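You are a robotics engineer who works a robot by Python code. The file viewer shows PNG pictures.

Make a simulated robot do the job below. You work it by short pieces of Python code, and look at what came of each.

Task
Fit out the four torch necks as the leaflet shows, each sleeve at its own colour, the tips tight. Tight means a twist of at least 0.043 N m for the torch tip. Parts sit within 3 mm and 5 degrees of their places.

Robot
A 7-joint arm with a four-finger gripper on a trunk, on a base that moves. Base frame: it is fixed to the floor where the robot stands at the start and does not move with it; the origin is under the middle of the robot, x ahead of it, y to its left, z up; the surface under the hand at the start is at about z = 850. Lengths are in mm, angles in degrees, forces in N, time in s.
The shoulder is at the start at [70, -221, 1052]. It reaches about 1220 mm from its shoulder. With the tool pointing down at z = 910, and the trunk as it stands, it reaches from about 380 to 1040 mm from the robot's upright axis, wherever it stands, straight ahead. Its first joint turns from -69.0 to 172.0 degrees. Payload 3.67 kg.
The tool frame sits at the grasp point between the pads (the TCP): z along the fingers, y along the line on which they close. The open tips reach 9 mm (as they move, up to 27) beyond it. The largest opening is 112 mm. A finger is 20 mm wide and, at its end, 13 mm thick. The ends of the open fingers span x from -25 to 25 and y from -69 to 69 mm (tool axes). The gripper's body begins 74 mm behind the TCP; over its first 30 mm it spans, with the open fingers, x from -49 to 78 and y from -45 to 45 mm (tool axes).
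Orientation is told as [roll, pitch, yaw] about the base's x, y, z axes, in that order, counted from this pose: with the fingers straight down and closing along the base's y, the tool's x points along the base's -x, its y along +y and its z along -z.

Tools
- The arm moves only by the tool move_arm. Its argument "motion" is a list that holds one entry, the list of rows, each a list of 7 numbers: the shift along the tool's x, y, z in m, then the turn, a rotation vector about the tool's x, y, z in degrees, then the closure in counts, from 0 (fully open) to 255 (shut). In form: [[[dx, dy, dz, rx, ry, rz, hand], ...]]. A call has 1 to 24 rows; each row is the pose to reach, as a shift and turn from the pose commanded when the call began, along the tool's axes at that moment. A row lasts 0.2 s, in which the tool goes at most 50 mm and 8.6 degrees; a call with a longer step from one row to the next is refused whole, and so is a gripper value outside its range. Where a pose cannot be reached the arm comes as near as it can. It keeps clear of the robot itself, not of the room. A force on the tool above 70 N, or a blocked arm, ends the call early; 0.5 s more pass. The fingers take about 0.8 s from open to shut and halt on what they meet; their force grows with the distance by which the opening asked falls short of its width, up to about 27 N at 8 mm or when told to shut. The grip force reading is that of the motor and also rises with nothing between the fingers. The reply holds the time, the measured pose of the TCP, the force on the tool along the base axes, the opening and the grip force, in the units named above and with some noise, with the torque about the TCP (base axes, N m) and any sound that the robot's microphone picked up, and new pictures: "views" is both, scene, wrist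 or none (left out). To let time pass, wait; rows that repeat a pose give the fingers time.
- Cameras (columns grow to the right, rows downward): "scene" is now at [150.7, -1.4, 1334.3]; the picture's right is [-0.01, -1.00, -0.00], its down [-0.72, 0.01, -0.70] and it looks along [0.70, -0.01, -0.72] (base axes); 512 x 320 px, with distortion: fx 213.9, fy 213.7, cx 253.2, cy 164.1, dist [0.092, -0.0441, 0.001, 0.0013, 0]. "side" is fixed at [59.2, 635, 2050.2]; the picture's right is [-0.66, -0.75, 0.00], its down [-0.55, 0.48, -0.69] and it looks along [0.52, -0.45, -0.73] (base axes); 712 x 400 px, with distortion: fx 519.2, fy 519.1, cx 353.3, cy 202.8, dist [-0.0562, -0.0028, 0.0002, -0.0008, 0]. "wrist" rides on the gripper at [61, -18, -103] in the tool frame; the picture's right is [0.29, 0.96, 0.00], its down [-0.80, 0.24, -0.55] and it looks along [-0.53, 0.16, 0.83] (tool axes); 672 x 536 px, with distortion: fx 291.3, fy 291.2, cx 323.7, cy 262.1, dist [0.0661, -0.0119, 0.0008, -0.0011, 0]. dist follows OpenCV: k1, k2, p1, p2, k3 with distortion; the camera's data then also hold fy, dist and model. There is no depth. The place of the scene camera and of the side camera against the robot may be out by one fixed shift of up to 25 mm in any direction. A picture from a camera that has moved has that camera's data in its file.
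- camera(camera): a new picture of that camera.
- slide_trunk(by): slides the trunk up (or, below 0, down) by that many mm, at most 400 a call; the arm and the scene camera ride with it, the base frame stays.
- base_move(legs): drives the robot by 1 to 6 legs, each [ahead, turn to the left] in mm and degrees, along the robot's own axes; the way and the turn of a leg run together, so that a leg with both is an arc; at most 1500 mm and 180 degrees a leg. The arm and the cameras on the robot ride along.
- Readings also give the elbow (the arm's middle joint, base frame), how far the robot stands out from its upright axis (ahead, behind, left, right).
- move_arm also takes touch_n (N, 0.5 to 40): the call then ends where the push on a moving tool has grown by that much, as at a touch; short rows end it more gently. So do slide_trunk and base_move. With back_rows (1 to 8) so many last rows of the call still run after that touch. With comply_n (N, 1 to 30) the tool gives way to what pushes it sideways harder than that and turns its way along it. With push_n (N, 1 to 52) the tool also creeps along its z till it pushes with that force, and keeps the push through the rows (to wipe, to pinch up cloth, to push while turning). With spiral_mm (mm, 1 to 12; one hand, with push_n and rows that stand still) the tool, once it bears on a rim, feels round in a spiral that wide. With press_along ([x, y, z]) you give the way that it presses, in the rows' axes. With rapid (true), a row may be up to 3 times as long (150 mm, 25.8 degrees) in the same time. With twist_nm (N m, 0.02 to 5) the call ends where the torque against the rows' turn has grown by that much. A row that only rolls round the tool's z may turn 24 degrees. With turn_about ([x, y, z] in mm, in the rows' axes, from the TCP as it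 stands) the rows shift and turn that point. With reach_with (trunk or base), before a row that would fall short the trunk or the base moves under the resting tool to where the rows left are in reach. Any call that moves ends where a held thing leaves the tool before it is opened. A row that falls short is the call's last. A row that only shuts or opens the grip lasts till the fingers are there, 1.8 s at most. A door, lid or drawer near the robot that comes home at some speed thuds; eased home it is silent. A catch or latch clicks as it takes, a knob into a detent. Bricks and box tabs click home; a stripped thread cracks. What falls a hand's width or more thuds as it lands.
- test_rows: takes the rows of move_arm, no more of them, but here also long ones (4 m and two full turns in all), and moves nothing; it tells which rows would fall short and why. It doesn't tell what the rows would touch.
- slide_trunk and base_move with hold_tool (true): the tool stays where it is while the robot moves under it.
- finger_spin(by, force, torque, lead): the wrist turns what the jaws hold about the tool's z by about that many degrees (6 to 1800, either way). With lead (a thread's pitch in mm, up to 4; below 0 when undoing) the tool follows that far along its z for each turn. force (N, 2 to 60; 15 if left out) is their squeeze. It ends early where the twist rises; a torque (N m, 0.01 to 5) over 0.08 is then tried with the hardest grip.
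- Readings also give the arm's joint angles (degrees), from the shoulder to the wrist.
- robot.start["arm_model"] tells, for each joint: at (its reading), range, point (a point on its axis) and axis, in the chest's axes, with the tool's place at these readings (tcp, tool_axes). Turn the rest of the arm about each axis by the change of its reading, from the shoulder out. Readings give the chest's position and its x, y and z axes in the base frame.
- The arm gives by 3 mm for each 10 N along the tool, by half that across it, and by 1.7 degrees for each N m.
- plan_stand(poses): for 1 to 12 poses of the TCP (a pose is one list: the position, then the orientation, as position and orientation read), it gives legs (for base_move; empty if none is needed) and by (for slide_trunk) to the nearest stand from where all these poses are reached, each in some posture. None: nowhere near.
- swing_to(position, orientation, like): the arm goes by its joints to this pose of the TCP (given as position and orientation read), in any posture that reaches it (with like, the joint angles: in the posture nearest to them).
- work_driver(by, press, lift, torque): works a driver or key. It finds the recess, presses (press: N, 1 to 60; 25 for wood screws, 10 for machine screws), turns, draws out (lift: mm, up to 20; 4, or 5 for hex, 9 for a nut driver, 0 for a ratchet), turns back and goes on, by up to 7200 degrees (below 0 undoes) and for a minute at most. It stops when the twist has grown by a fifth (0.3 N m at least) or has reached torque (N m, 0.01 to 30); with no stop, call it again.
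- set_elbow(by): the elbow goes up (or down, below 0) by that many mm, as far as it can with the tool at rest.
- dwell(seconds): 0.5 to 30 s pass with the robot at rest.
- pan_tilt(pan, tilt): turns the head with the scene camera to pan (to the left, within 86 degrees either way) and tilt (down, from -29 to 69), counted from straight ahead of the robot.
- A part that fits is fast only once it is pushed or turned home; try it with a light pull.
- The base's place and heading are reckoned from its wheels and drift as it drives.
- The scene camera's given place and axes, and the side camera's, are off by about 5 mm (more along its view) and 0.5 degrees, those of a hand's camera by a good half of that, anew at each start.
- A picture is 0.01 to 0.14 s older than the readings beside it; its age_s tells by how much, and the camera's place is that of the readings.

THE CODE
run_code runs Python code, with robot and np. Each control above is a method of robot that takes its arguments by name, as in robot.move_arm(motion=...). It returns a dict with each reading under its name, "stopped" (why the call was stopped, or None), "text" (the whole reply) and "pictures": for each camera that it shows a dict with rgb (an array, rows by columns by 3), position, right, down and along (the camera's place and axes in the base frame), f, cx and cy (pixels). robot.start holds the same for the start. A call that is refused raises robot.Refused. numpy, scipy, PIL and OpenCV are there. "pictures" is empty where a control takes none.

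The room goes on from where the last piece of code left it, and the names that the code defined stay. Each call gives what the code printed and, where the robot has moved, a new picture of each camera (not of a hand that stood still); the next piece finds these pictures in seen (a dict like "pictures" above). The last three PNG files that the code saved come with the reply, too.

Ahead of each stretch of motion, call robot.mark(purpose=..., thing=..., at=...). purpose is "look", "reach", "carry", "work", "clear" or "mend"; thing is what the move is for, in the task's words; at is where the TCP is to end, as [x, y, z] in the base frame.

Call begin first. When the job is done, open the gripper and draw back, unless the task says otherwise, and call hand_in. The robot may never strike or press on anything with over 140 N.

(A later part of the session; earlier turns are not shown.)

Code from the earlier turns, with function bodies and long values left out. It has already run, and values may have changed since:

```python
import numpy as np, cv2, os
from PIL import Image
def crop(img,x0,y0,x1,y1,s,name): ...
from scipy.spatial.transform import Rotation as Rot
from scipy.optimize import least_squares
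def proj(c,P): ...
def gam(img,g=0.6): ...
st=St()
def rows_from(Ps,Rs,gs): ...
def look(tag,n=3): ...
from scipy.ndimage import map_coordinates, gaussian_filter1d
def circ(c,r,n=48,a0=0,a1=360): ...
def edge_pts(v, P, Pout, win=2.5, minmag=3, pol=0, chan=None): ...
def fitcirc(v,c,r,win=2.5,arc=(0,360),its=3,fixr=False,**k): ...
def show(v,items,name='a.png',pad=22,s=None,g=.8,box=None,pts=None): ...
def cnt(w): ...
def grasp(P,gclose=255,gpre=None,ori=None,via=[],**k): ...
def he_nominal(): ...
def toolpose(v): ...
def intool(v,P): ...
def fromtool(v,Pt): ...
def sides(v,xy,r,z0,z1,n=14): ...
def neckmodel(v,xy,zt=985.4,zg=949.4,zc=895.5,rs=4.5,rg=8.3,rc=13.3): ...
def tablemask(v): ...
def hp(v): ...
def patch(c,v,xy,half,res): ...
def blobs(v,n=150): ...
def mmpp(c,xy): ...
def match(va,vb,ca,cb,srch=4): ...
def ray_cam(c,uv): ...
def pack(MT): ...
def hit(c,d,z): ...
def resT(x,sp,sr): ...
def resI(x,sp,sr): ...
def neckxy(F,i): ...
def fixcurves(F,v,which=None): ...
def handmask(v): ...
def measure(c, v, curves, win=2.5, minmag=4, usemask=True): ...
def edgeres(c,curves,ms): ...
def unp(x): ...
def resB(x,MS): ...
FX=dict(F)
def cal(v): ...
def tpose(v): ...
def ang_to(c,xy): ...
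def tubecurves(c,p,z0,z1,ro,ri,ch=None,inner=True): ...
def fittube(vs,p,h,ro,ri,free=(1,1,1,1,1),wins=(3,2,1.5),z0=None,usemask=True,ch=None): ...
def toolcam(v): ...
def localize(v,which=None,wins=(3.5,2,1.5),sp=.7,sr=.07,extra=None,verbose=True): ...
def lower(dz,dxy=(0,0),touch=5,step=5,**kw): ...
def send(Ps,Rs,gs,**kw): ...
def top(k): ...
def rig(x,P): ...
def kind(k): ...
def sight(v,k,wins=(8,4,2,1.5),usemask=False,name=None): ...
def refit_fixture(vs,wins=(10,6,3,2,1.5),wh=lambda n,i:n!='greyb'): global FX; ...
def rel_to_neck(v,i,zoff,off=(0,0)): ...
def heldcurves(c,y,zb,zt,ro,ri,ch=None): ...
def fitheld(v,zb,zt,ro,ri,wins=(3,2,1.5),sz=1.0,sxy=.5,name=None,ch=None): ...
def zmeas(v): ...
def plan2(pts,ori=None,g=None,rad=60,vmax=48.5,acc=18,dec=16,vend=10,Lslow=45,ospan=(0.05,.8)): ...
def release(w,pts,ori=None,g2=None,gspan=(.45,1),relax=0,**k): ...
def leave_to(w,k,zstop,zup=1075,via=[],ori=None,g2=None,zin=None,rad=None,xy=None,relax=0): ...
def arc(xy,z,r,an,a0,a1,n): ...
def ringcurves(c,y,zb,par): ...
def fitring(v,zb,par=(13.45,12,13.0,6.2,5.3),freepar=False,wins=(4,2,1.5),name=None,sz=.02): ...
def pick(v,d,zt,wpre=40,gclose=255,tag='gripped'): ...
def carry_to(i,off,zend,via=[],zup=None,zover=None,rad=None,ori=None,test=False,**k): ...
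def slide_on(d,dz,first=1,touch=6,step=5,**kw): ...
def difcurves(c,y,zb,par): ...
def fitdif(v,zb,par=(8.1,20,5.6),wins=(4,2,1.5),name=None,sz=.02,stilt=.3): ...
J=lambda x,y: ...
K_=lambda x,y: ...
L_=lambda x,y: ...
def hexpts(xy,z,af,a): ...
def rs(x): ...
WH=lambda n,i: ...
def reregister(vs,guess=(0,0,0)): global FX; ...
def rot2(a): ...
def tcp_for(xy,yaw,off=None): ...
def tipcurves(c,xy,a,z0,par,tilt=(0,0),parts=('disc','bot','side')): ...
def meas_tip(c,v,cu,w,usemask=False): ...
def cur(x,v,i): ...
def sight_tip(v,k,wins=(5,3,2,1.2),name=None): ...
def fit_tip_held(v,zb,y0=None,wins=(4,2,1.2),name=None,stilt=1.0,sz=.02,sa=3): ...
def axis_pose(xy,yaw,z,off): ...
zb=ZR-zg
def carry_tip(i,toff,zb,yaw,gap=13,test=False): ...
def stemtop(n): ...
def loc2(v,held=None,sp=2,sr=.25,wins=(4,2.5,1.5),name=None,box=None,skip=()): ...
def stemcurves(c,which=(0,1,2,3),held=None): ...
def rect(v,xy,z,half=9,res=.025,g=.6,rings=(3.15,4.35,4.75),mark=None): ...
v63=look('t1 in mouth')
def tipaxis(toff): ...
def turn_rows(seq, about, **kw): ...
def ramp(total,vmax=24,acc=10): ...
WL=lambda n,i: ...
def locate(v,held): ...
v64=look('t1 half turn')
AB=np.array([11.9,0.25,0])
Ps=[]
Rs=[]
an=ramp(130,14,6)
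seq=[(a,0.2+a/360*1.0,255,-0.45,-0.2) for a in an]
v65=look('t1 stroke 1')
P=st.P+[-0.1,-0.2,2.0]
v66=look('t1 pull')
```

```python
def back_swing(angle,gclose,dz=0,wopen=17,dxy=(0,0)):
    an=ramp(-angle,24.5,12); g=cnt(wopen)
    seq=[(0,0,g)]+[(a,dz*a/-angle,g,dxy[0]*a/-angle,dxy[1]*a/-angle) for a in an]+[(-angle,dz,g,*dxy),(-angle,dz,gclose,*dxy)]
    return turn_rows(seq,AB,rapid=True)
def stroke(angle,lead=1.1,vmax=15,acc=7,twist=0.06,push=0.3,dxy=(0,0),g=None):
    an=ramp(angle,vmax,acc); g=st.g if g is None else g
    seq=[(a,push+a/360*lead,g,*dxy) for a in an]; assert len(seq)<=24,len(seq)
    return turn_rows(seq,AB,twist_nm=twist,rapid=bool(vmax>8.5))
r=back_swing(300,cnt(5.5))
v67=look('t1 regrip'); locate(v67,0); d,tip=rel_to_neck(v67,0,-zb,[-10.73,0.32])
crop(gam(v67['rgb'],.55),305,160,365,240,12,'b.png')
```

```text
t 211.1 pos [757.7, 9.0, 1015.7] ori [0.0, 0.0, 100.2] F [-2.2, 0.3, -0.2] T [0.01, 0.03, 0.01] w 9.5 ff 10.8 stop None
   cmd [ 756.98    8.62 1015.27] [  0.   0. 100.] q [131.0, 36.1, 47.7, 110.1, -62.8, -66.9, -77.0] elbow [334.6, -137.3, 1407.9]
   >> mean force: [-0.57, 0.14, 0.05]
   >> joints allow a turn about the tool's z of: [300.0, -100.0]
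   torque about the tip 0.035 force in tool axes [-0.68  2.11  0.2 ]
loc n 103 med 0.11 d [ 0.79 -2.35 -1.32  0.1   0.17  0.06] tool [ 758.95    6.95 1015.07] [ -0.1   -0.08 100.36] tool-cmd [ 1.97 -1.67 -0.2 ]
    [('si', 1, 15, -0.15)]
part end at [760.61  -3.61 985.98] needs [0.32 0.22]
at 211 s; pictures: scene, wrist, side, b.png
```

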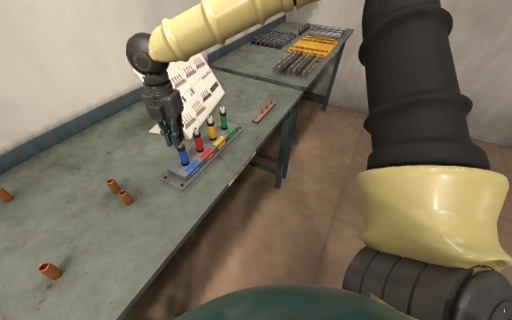

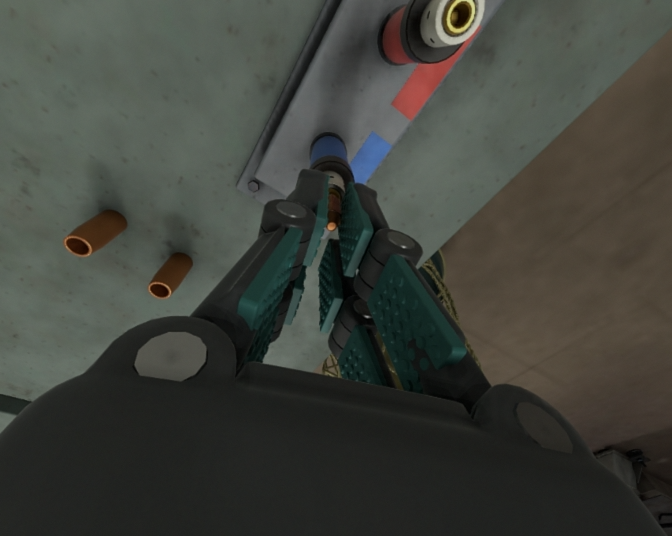

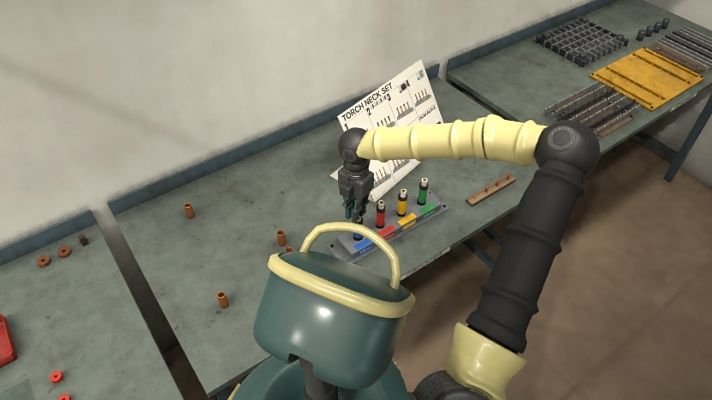

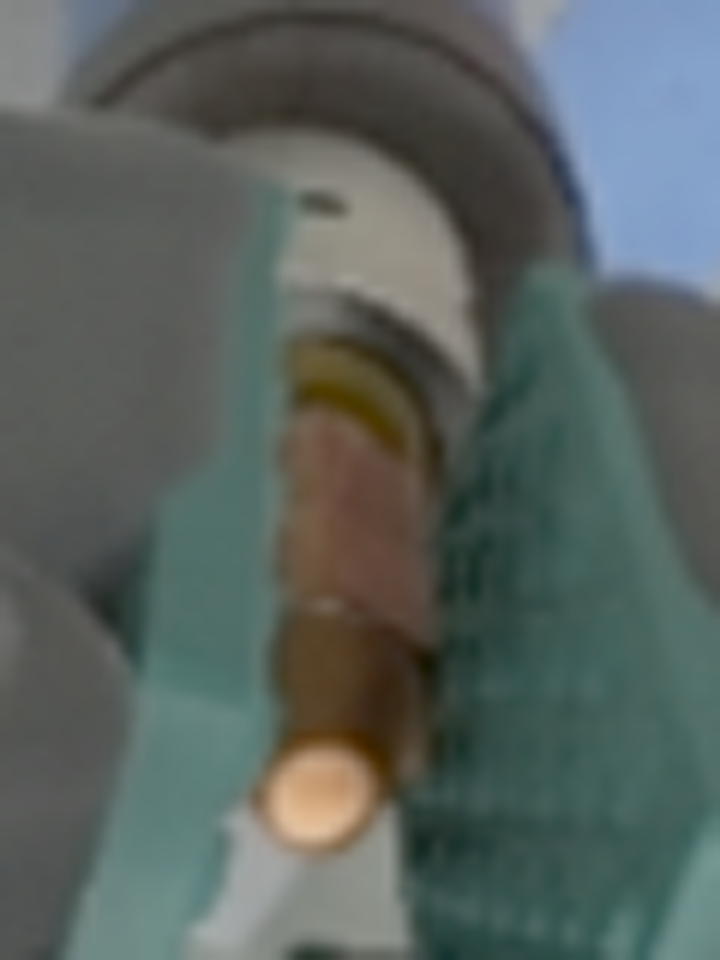

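```python
r=stroke(300,lead=1.2,vmax=15,acc=7,twist=0.06)
v68=look('t1 stroke 2'); locate(v68,0); d,tip=rel_to_neck(v68,0,-zb,[-10.73,0.32])
crop(gam(v68['rgb'],.55),305,160,365,240,12,'b.png')
```

```text
t 216.2 pos [749.2, 0.8, 1013.9] ori [-0.1, -0.1, 159.8] F [-1.5, -2.6, 1.2] T [-0.06, 0.05, -0.03] w 9.5 ff 10.6 stop None
   cmd [ 747.71    1.16 1013.97] [  0.   0. 160.] q [151.2, -12.9, -3.2, 110.7, 19.3, -42.2, 156.2] elbow [487.7, 235.1, 1569.2]
   >> joints allow a turn about the tool's z of: [0.0, -360.0]
   torque about the tip 0.005 force in tool axes [-0.52  2.96 -1.2 ]
loc n 151 med 0.11 d [ 0.25 -2.12 -1.06 -0.07 -0.14  0.  ] tool [ 750.64    0.45 1013.79] [  0.01   0.03 159.95] tool-cmd [ 2.94 -0.71 -0.18]
    [('si', 1, 24, -0.65), ('si', 2, 9, 0.27)]
part end at [760.63  -3.54 984.72] needs [0.3  0.15]
at 216 s; pictures: scene, wrist, side, b.png
```

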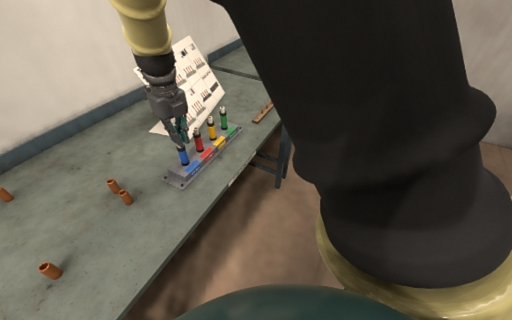

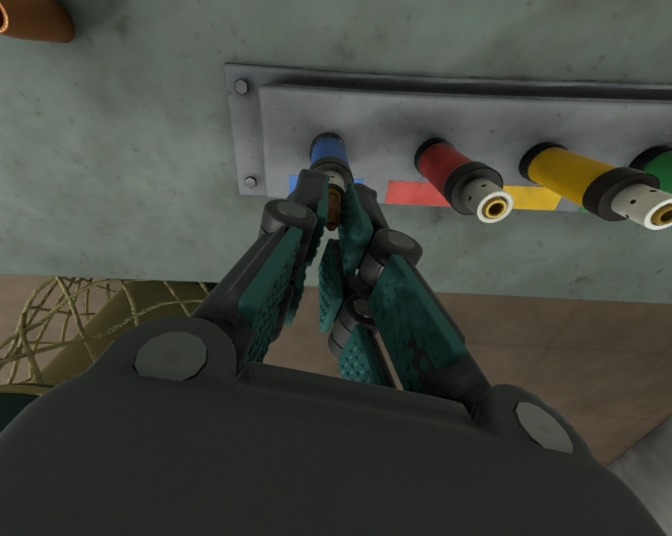

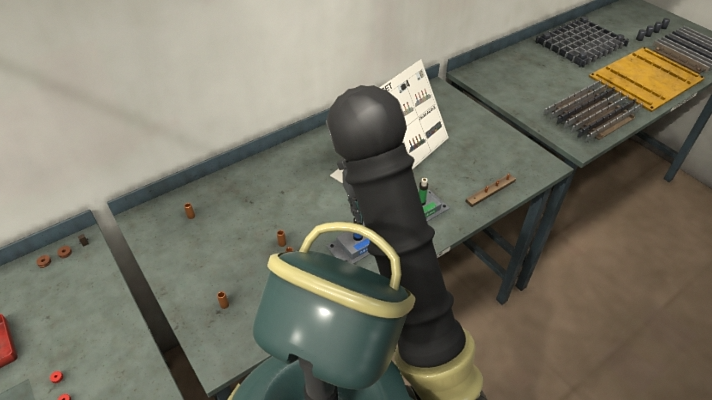

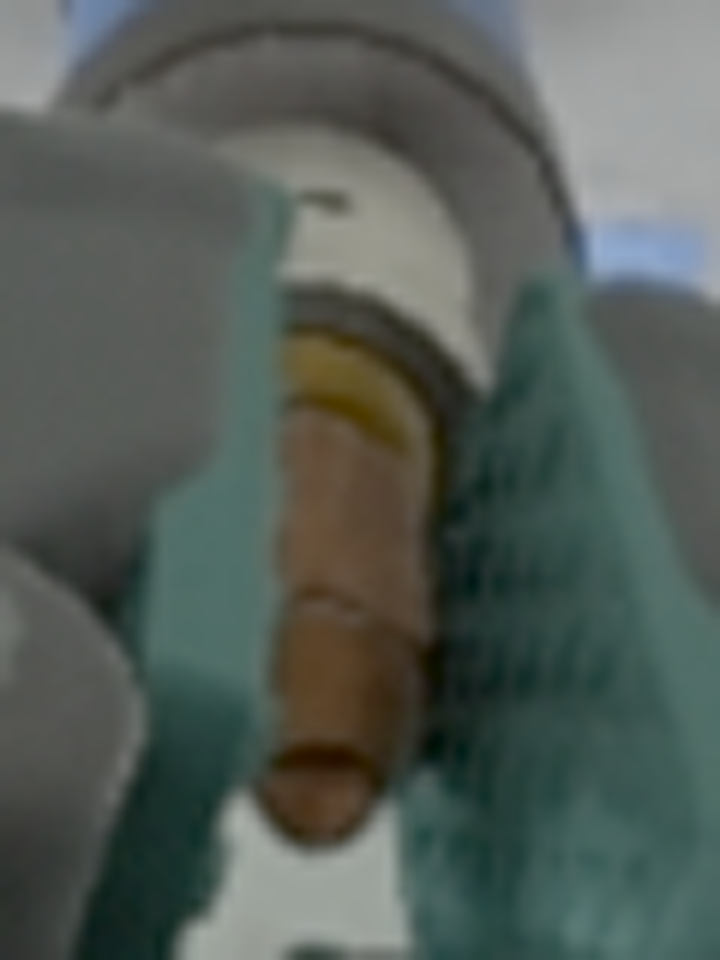

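```python
r=back_swing(300,cnt(5),dz=-0.9)
r=stroke(300,lead=1.0,vmax=15,acc=7,twist=0.06,push=0.1)
v69=look('t1 stroke 3'); locate(v69,0); d,tip=rel_to_neck(v69,0,-zb,[-10.73,0.32])
crop(gam(v69['rgb'],.55),305,160,365,240,12,'b.png')
```

```text
t 220.5 pos [757.1, 9.4, 1015.6] ori [0.1, -0.1, 100.1] F [0.3, 1.8, 0.7] T [0.05, 0.02, -0.04] w 9.5 ff 17.9 stop None
   cmd [ 756.98    8.62 1014.87] [  0.   0. 100.] q [130.6, 36.3, 48.3, 110.0, -63.0, -67.5, -76.7] elbow [336.9, -141.7, 1406.7]
   >> mean force: [-1.09, -0.6, 0.01]
   >> joints allow a turn about the tool's z of: [310.0, -100.0]
   torque about the tip -0.047 force in tool axes [-1.72 -0.61 -0.7 ]
t 226.0 pos [749.6, 1.9, 1013.1] ori [-0.1, -0.5, 160.3] F [-1.9, -1.8, -0.7] T [0.0, 0.1, -0.01] w 9.5 ff 18.0 stop None
   cmd [ 747.71    1.16 1013.93] [  0.   0. 160.] q [151.1, -11.9, -2.5, 110.6, 17.4, -42.1, 157.5] elbow [487.6, 227.9, 1569.4]
   >> joints allow a turn about the tool's z of: [10.0, -360.0]
   torque about the tip 0.018 force in tool axes [-1.17  2.34  0.7 ]
loc n 153 med 0.1 d [ 0.83 -1.5  -1.08 -0.04 -0.03  0.02] tool [ 750.6     0.36 1013.51] [  0.02  -0.31 160.36] tool-cmd [ 2.89 -0.8  -0.42]
    [('si', 1, 24, -0.6), ('si', 2, 10, 0.15)]
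part end at [760.44  -3.5  984.38] needs [0.49 0.11]
at 226 s; pictures: scene, wrist, side, b.png
```

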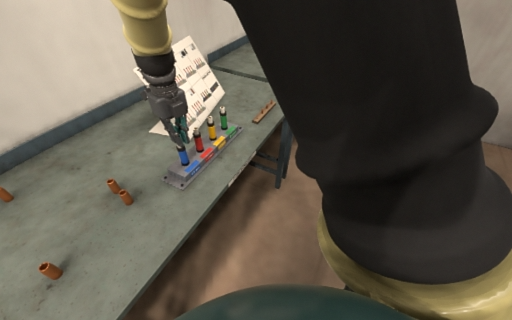

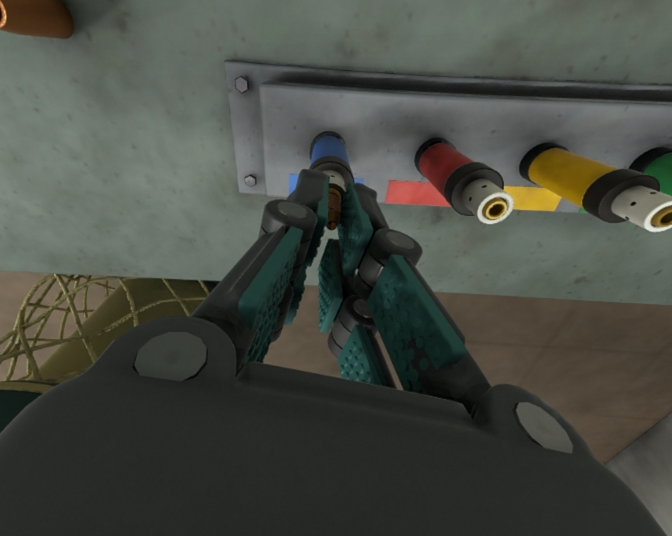

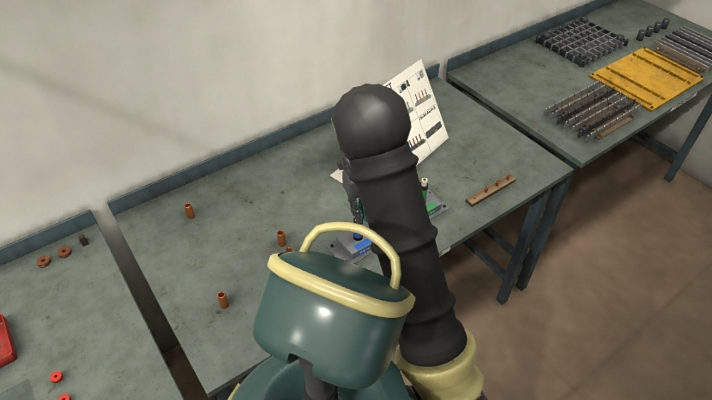

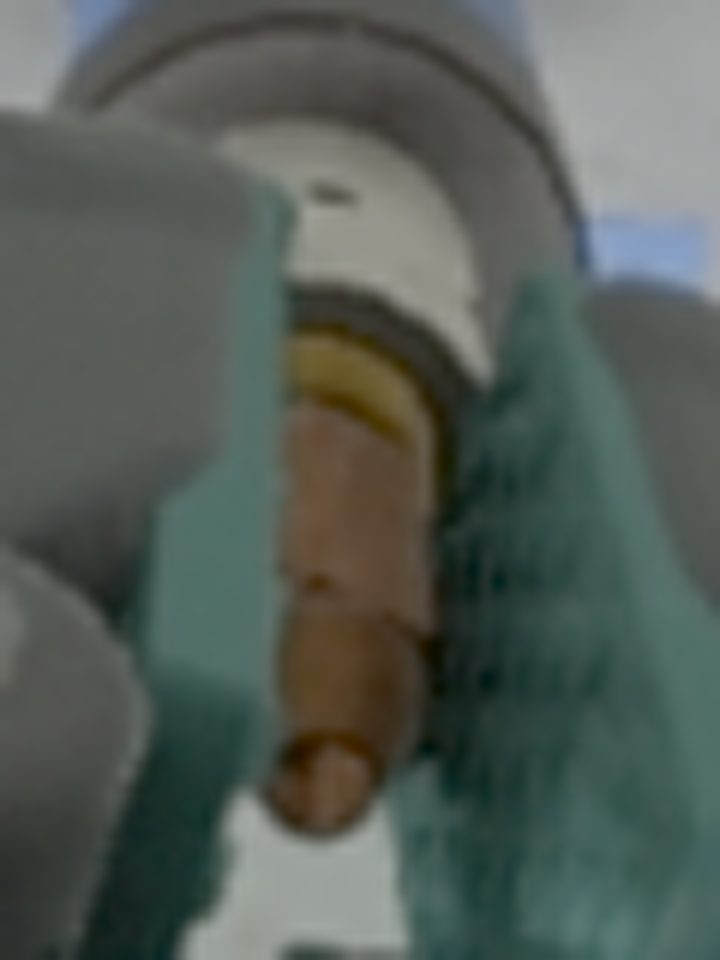

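```python
r=back_swing(300,cnt(4.5),dz=-0.9,dxy=(-0.1,0.25))
r=stroke(300,lead=1.0,vmax=15,acc=7,twist=0.06,push=0.1)
v70=look('t1 stroke 4'); locate(v70,0); d,tip=rel_to_neck(v70,0,-zb,[-10.73,0.32])
crop(gam(v70['rgb'],.55),305,160,365,240,12,'b.png')
```

```text
t 230.4 pos [758.1, 8.4, 1015.3] ori [-0.1, 0.0, 100.2] F [1.0, 1.5, 0.1] T [0.02, 0.02, 0.01] w 9.5 ff 18.6 stop None
   cmd [ 756.8     8.42 1014.83] [  0.   0. 100.] q [130.1, 36.6, 48.7, 110.0, -63.4, -67.7, -76.5] elbow [331.3, -140.5, 1406.5]
   >> mean force: [0.72, -0.05, -0.3]
   >> joints allow a turn about the tool's z of: [310.0, -100.0]
   torque about the tip -0.004 force in tool axes [-1.3  -1.25 -0.1 ]
t 235.1 pos [749.4, 0.5, 1013.6] ori [0.1, -0.4, 160.1] F [-2.2, -3.2, 0.2] T [-0.02, 0.01, -0.06] w 9.5 ff 18.5 stop None
   cmd [ 747.53    0.96 1013.9 ] [  0.   0. 160.] q [151.2, -11.5, -2.1, 110.6, 16.6, -42.1, 158.3] elbow [485.8, 223.2, 1566.4]
   >> joints allow a turn about the tool's z of: [10.0, -360.0]
   torque about the tip -0.015 force in tool axes [-0.97  3.76 -0.2 ]
loc n 150 med 0.11 d [ 0.77 -1.45 -0.98 -0.04 -0.08  0.12] tool [ 750.7     0.35 1013.55] [  0.03  -0.31 160.32] tool-cmd [ 3.18 -0.61 -0.35]
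    [('si', 1, 24, -0.69), ('si', 2, 10, 0.2)]
part end at [760.55  -3.53 984.43] needs [0.38 0.13]
at 235 s; pictures: scene, wrist, side, b.png
```

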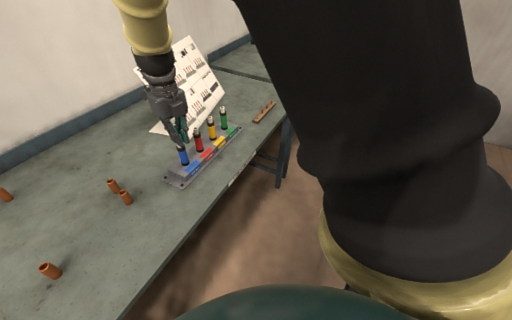

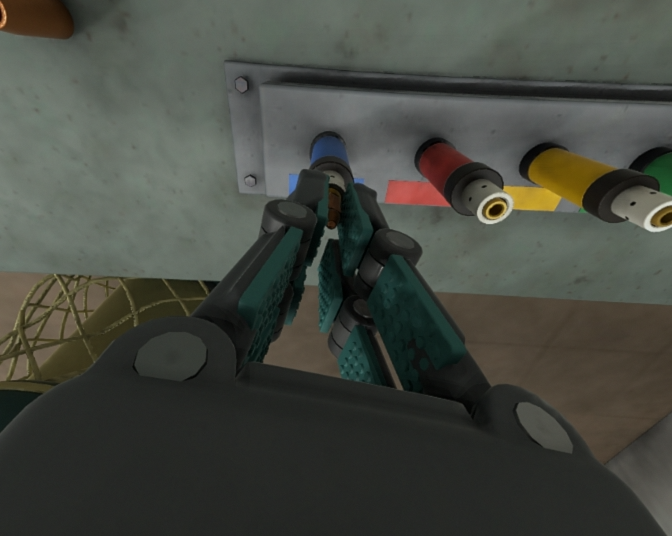

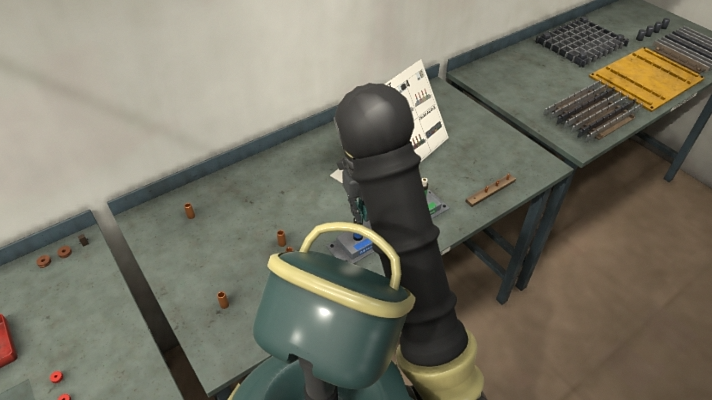

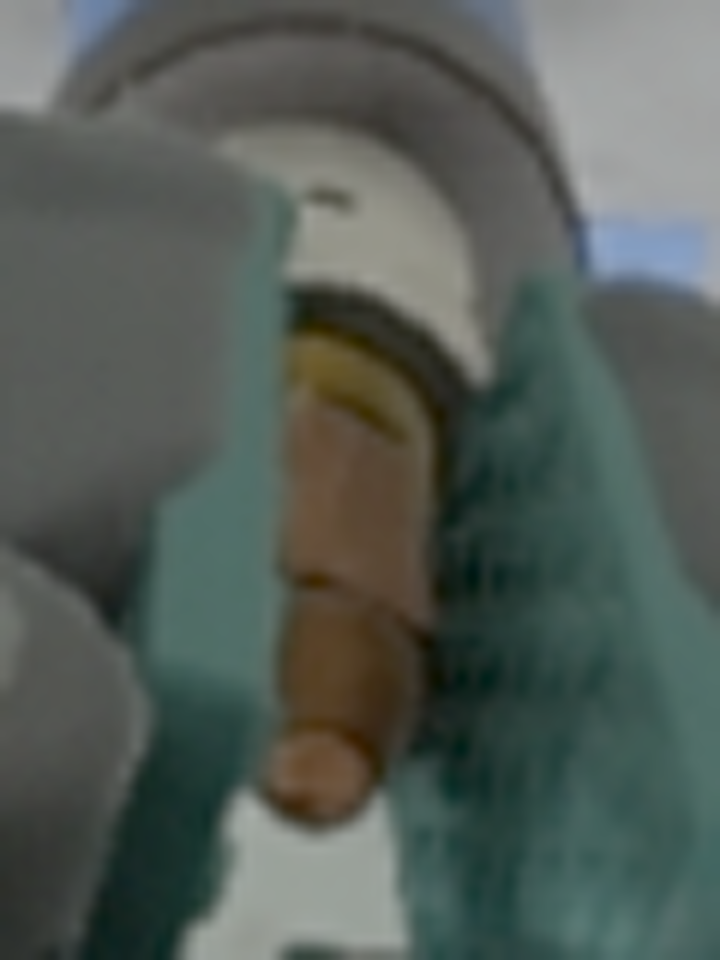

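```python
r=back_swing(240,cnt(4.5),dz=-0.9,dxy=(-0.1,0.25))
r=stroke(200,lead=1.0,vmax=8.5,acc=8.5,twist=0.06,push=0.1)
v71=look('t1 stroke 5'); locate(v71,0); d,tip=rel_to_neck(v71,0,-zb,[-10.73,0.32])
crop(gam(v71['rgb'],.55),305,160,365,240,12,'b.png')
```

```text
t 238.9 pos [768.5, 4.2, 1015.0] ori [0.1, 0.0, 40.0] F [-2.9, 0.2, 0.1] T [-0.05, 0.06, -0.04] w 9.5 ff 18.7 stop None
   cmd [ 767.72    3.91 1014.8 ] [ 0.  0. 40.] q [135.3, 30.9, 40.2, 108.2, -56.3, -61.6, -21.5] elbow [349.9, -102.6, 1449.2]
   >> joints allow a turn about the tool's z of: [250.0, -160.0]
   torque about the tip -0.017 force in tool axes [ 2.09  2.02 -0.1 ]
Traceback (most recent call last):
  File "code96", line 2, in <module>
    r=stroke(200,lead=1.0,vmax=8.5,acc=8.5,twist=0.06,push=0.1)
  File "code92", line 7, in stroke
    seq=[(a,push+a/360*lead,g,*dxy) for a in an]; assert len(seq)<=24,len(seq)
                                                         ^^^^^^^^^^^^
AssertionError: 25
at 239 s; pictures: scene, wrist, side
```

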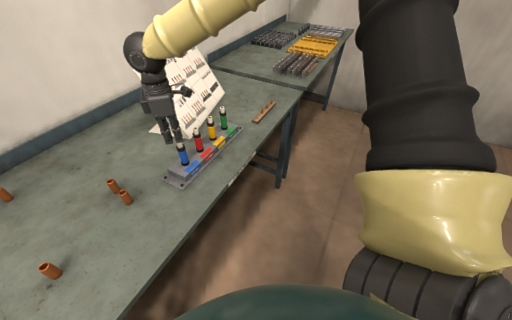

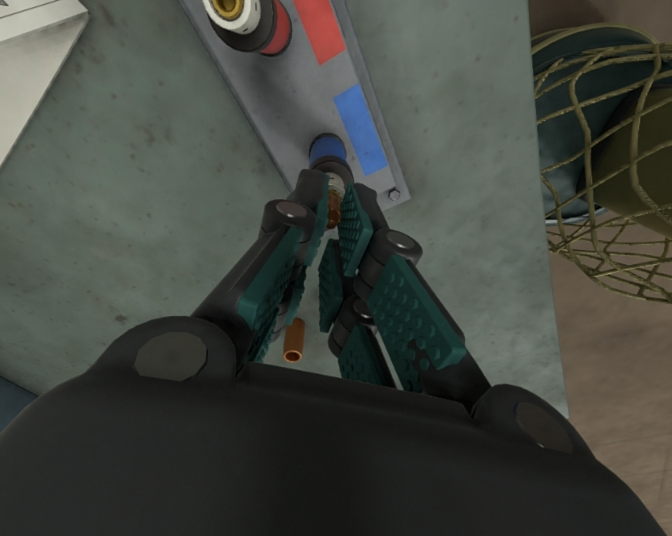

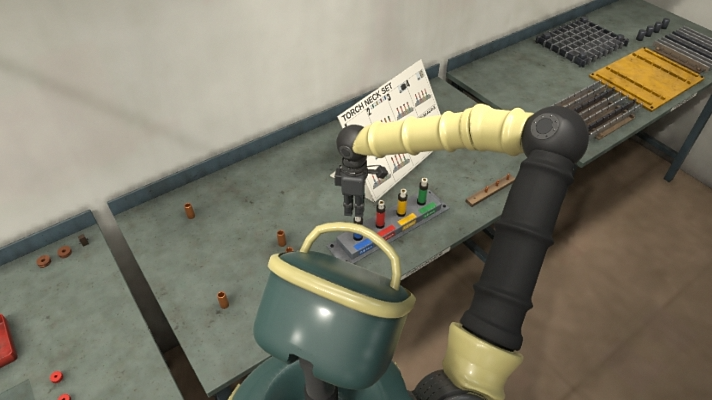

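```python
v71a=look('t1 before stroke 5')
r=stroke(192,lead=1.0,vmax=8.5,acc=8.5,twist=0.06,push=0.1,dxy=(0.2,0.2))
v71=look('t1 stroke 5'); locate(v71,0); d,tip=rel_to_neck(v71,0,-zb,[-10.73,0.32])
def pair(vs,name='b.png'):
    Image.fromarray(np.hstack([cv2.resize(gam(v['rgb'],.55)[172:236,316:352],None,fx=12,fy=12,interpolation=cv2.INTER_CUBIC) for v in vs])).save(name)
pair([v70,v71a,v71])
```

```text
t 244.0 pos [749.7, -8.0, 1014.0] ori [-0.2, 0.3, -152.2] F [3.4, 1.9, 0.2] T [0.01, -0.05, 0.03] w 9.5 ff 18.1 stop None
   cmd [ 747.54   -8.89 1014.17] [   0.    0. -152.] q [150.5, -0.2, 5.4, 110.0, -3.2, -40.6, 126.7] elbow [444.3, 137.9, 1577.3]
   >> joints allow a turn about the tool's z of: [60.0, -350.0]
   torque about the tip 0.028 force in tool axes [ 3.89 -0.08 -0.2 ]
loc n 31 med 0.09 d [ 1.09 -0.65 -1.09 -0.01 -0.01 -0.02] tool [ 751.34   -8.39 1014.41] [  -0.13    0.4  -152.04] tool-cmd [3.8  0.5  0.24]
    []
part end at [761.11  -3.48 985.41] needs [-0.18  0.09]
at 244 s; pictures: scene, wrist, side, b.png
```

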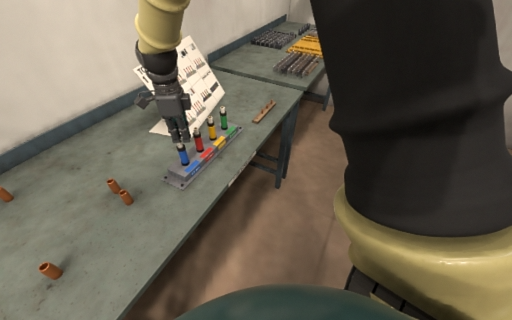

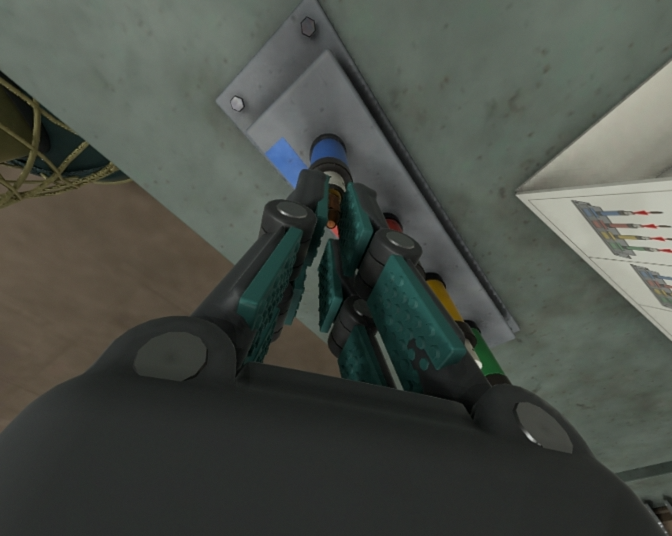

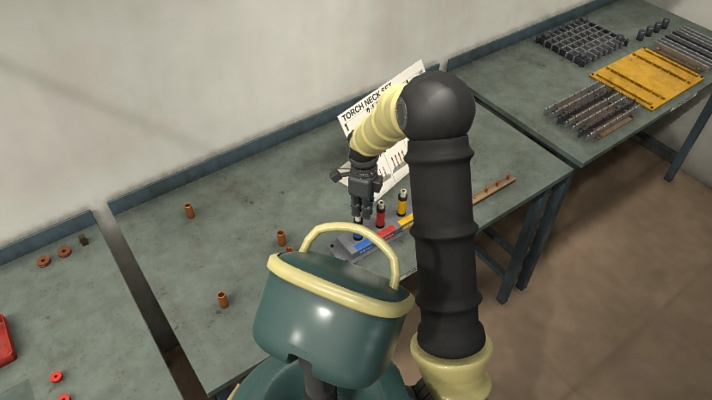

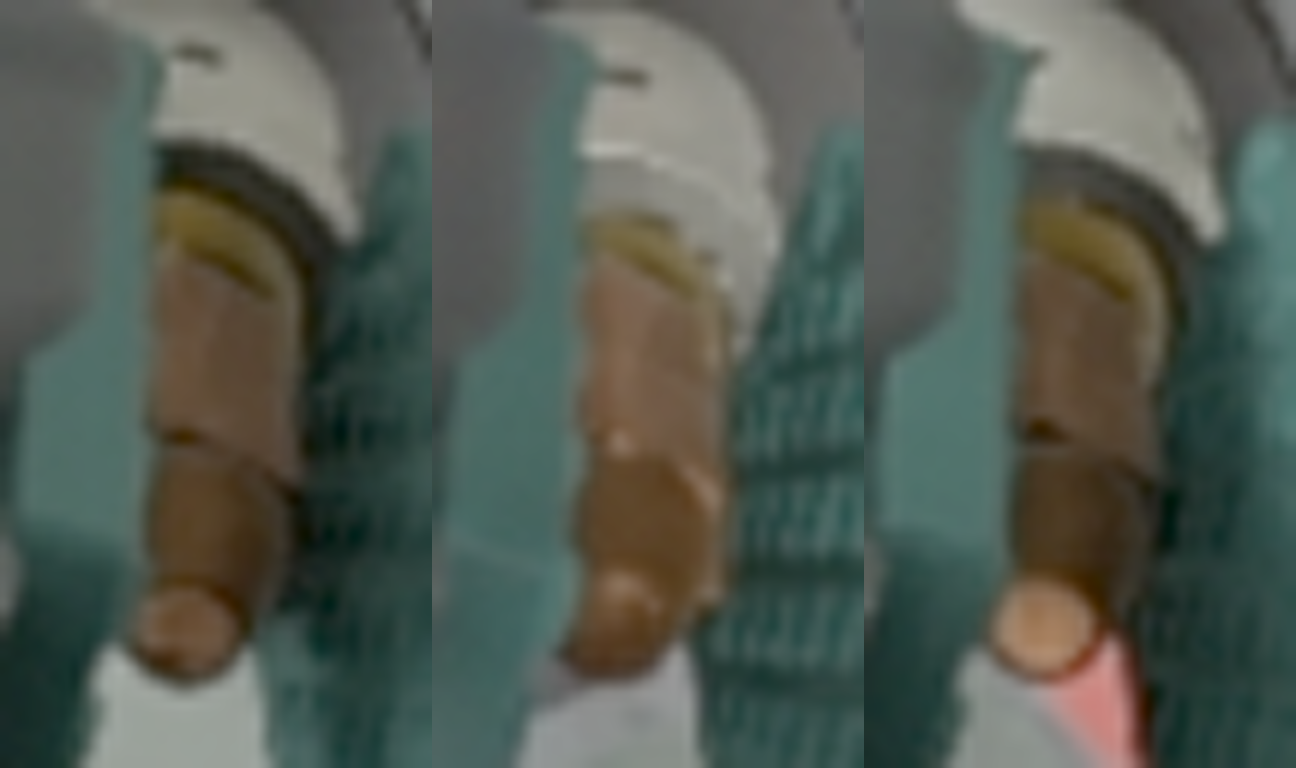

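```python
def tip_top_z(v,i,uv0=(331.5,224.5)):
    c=cal(v); n=neckxy(FX,i)
    f=lambda z:proj(c,[n[0],n[1],z])[0]
    s=least_squares(lambda z:f(z[0])-uv0,[1009.]); return s.x[0],s.fun
def disc_uv(v,u0=(331.5,225.),r=4.6):
    im=v['rgb'].astype(float); best=None; t=np.radians(np.arange(0,360,15))
    g=im[...,0]-0.5*(im[...,1]+im[...,2])*0+0
    for du in np.arange(-2,2.01,.1):
        for dv in np.arange(-3,3.01,.1):
            a=map_coordinates(g,[u0[1]+dv+(r-.9)*np.sin(t),u0[0]+du+(r-.9)*np.cos(t)],order=1); b=map_coordinates(g,[u0[1]+dv+(r+.6)*np.sin(t),u0[0]+du+(r+.6)*np.cos(t)],order=1)
            sc=np.sqrt(np.clip(a-b,0,None)).mean()
            if best is None or sc>best[0]: best=(sc,u0[0]+du,u0[1]+dv)
    return np.array(best[1:])
locate(v71a,0)
for nm,v in (('in mouth',v63),('170',v64),('300',v65),('300',v67),('600',v68),('900',v69),('1200',v70),('1200',v71a),('1392',v71)):
    uv=disc_uv(v); print(nm,uv,tip_top_z(v,0,uv))
```

```text
loc n 94 med 0.1 d [-1.9  -1.26 -0.26  0.2   0.01  0.06] tool [ 768.73    2.68 1014.8 ] [ 0.27 -0.18 40.12] tool-cmd [ 1.01 -1.23  0.  ]
    [('si', 1, 9, -0.19)]
in mouth [331.  225.6] (np.float64(1011.540229468038), array([-0.6 ,  0.02]))
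170 [331.5 224.2] (np.float64(1009.7551389702534), array([ 0.72, -0.05]))
300 [333. 228.] (np.float64(1013.1666398808629), array([-1.67,  0.08]))
300 [331.1 225.5] (np.float64(1010.6077995533458), array([-0.77,  0.03]))
600 [333.5 228. ] (np.float64(1012.4141731938145), array([-2.31,  0.11]))
900 [333.1 227. ] (np.float64(1011.2273397737285), array([-1.99,  0.08]))
1200 [330.8 222.1] (np.float64(1006.5301833568514), array([ 0.05, -0.  ]))
1200 [333.  223.6] (np.float64(1007.1715170736729), array([-2.31,  0.12]))
1392 [333.5 227.8] (np.float64(1012.5872550675743), array([-2.46,  0.11]))
at 244 s; pictures: none, as the robot has not moved
```

```python
def top_from_edge(v,i,row):
    c=cal(v); n=neckxy(FX,i)
    s=least_squares(lambda z:proj(c,circ([n[0],n[1],z[0]],2.2,72))[:,1].max()-row,[1009.]); return round(float(s.x[0]),2)
for nm,v,row in (('in mouth',v63,230.8),('170',v64,230.6),('300',v65,230.9),('300',v67,231.0),('600',v68,230.8),('900',v69,229.7),('1200',v70,228.9),('1200',v71a,228.8),('1392',v71,228.9)):
    print(nm,top_from_edge(v,0,row-.5))
```

```text
in mouth 1011.43
170 1010.82
300 1010.92
300 1010.77
600 1010.05
900 1008.83
1200 1007.95
1200 1007.07
1392 1008.62
at 244 s; pictures: none, as the robot has not moved
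```

```python
seq=[(0,0,255,0.4,0)]+[(a,a/360,255,0.4,0) for a in np.arange(1,9)*6.]
r=turn_rows(seq,AB,twist_nm=0.04)
v72=look('t1 stroke 5b'); pair([v70,v71,v72])
```

```text
turned 46.2
t 246.5 pos [748.6, 0.4, 1015.4] ori [-0.1, -0.2, 161.8] F [-0.3, 0.3, 1.2] T [-0.01, 0.01, -0.02] w 9.5 ff 18.6 stop stopped in row 9: the torque grew by the amount asked; the commanded pose is now the measured one
   cmd [ 747.29    0.62 1014.03] [  0.    0.  161.8] q [151.3, -10.2, -1.2, 110.6, 14.4, -41.5, 158.5] elbow [479.6, 213.0, 1573.0]
   >> joints allow a turn about the tool's z of: [10.0, -360.0]
   >> stopped in row 9: the torque grew by the amount asked; the commanded pose is now the measured one
   torque about the tip -0.022 force in tool axes [-0.38 -0.19 -1.2 ]
at 247 s; pictures: scene, wrist, side, b.png
```

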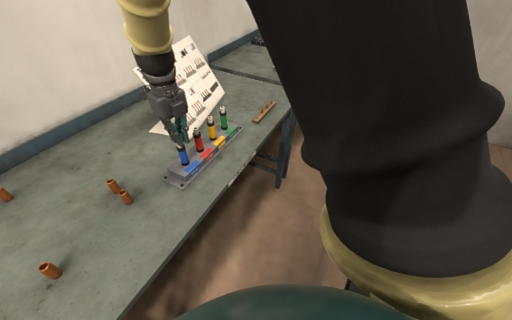

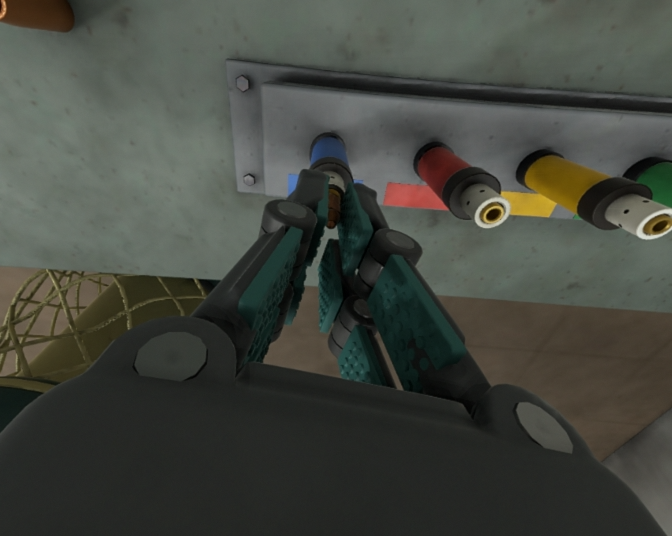

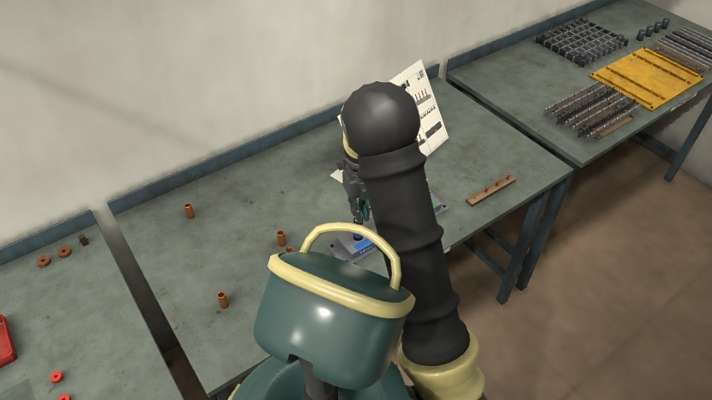

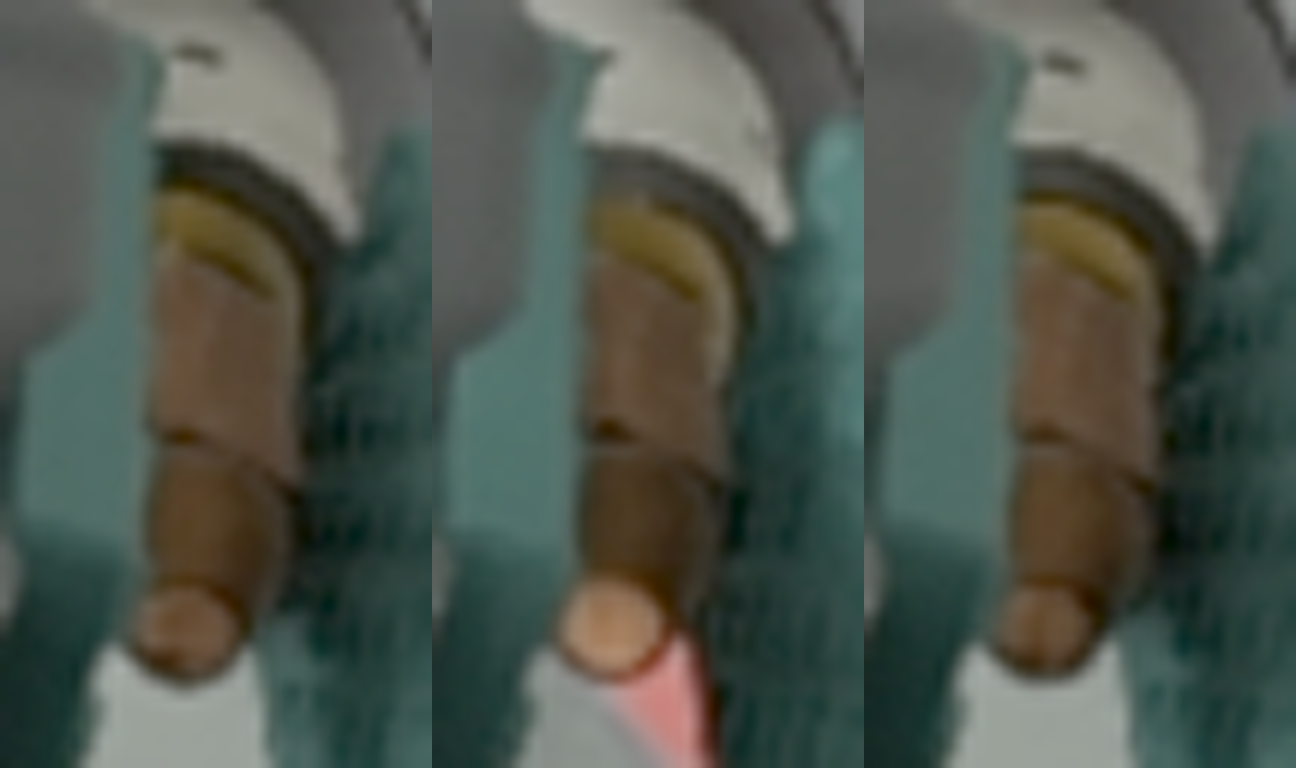

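```python
r=back_swing(60,255,dz=-0.3)
v73a=look('t1 regrip full')
seq=[(a,a/360,255) for a in np.arange(1,15)*4.]
r=turn_rows(seq,AB,twist_nm=0.08)
v73=look('t1 tighten'); pair([v72,v73a,v73])
```

```text
t 249.2 pos [751.8, -10.7, 1015.4] ori [-0.5, -0.2, -138.0] F [-0.8, 3.2, 1.9] T [0.0, 0.0, 0.04] w 9.1 ff 27.1 stop None
   cmd [ 749.48  -11.08 1014.33] [   0.     0.  -138.2] q [149.8, 2.7, 7.8, 109.3, -9.4, -41.9, 117.8] elbow [432.9, 112.4, 1573.2]
   >> mean force: [-0.71, 0.87, 0.76]
   >> joints allow a turn about the tool's z of: [80.0, -330.0]
   torque about the tip 0.005 force in tool axes [ 1.54 -2.92 -1.9 ]
turned 8.2
t 250.5 pos [750.9, -9.8, 1015.4] ori [-0.2, -0.1, -146.4] F [-1.0, 0.6, 0.7] T [0.04, -0.01, 0.01] w 10.0 ff 27.1 stop stopped in row 3: the torque grew by the amount asked; the commanded pose is now the measured one
   cmd [ 748.47   -9.71 1014.3 ] [   0.     0.  -146.4] q [150.3, 0.8, 6.3, 109.6, -5.7, -41.3, 123.0] elbow [438.6, 128.0, 1574.6]
   >> joints allow a turn about the tool's z of: [70.0, -340.0]
   >> stopped in row 3: the torque grew by the amount asked; the commanded pose is now the measured one
   torque about the tip -0.002 force in tool axes [-0.5  -1.05 -0.7 ]
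at 250 s; pictures: scene, wrist, side, b.png
```

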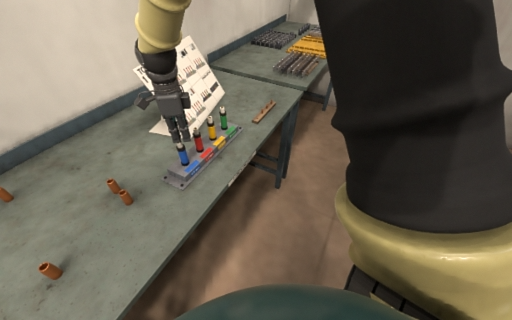

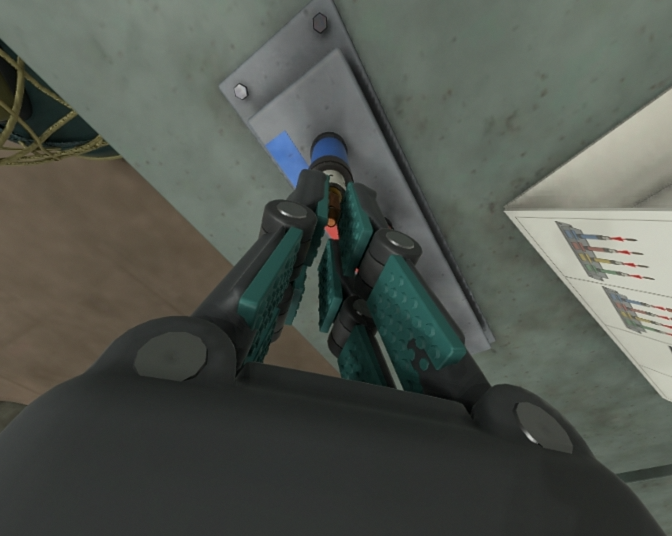

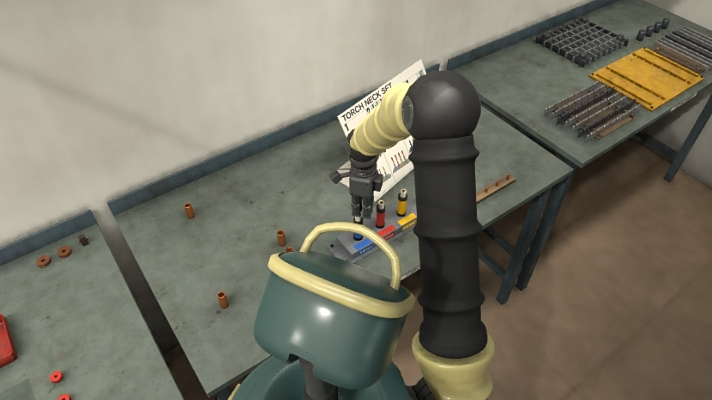

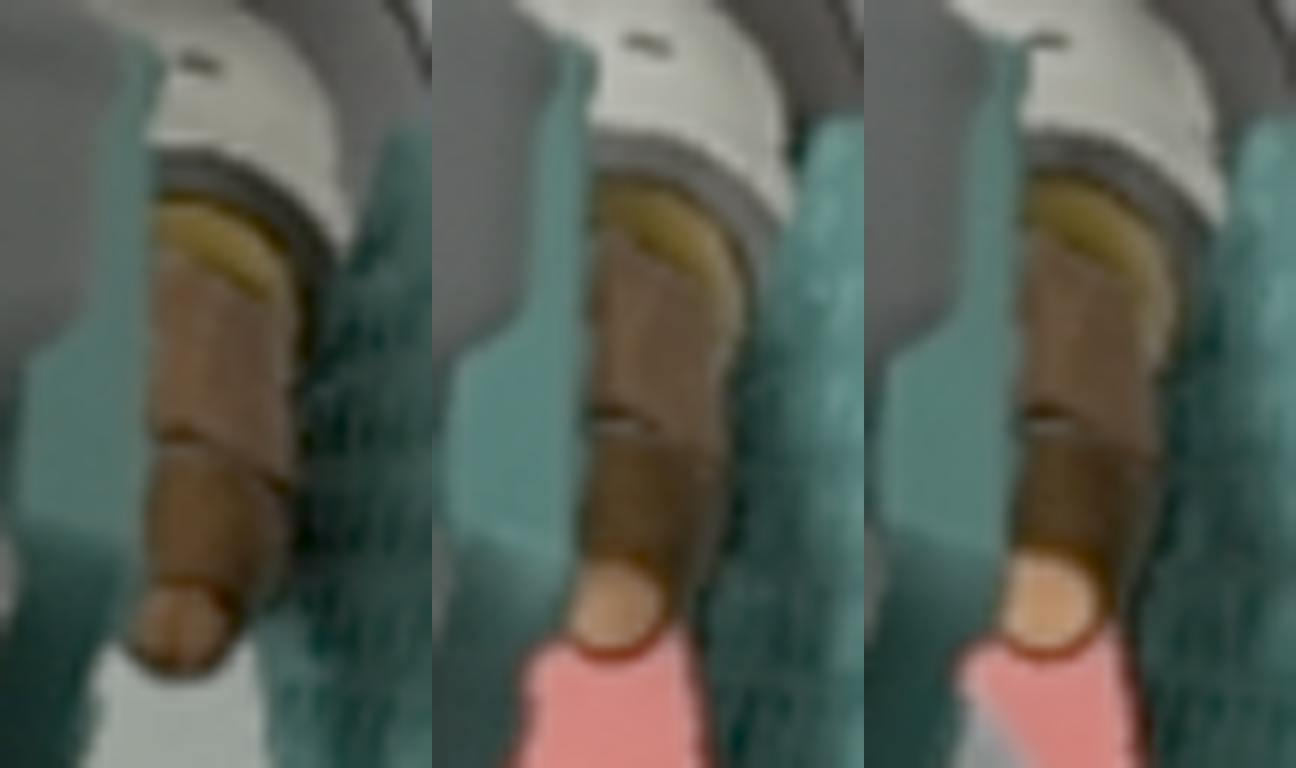

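```python
seq=[(a,0,255) for a in np.arange(1,9)*1.5]
r=turn_rows(seq,AB,twist_nm=0.07)
v74=look('t1 check'); pair([v73a,v73,v74]); print(r['text'])
```

```text
turned 0.6
t 251.2 pos [750.7, -9.8, 1015.3] ori [-0.3, 0.0, -147.0] F [-0.7, 0.9, 0.8] T [0.02, 0.02, -0.01] w 9.0 ff 26.6 stop stopped in row 2: the torque grew by the amount asked; the commanded pose is now the measured one
   cmd [ 748.4   -9.6 1014.3] [   0.    0. -147.] q [150.3, 0.6, 6.1, 109.7, -5.2, -41.2, 123.3] elbow [440.0, 131.4, 1575.1]
   >> joints allow a turn about the tool's z of: [70.0, -340.0]
   >> stopped in row 2: the torque grew by the amount asked; the commanded pose is now the measured one
   torque about the tip -0.023 force in tool axes [-0.1  -1.14 -0.8 ]
t: 251.2
position: [750.7, -9.8, 1015.3]
orientation: [-0.3, 0.0, -147.0]
force: [-0.7, 0.9, 0.8]
ft_torque: [0.02, 0.02, -0.01]
grip_width: 9.0
finger_force: 26.6
joint angles: [150.3, 0.6, 6.1, 109.7, -5.2, -41.2, 123.3]
elbow: [440.0, 131.4, 1575.1]
joints allow a turn about the tool's z of: [70.0, -340.0]
trunk travel left (down, up): [-590.0, 250.0]
robot x, y, heading: [262.3, 512.3, -32.6]
stands out: [759.0, 280.0, 300.0, 300.0]
chest position: [257.9, 512.1, 1139.9]
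chest axes: [[0.8406, -0.5416, -0.0001], [0.5416, 0.8406, 0.0003], [-0.0001, -0.0003, 1.0]]
head pan, tilt: [-34.9, 45.0]
stopped in row 2: the torque grew by the amount asked; the commanded pose is now the measured one
at 251 s; pictures: scene, wrist, side, b.png
```

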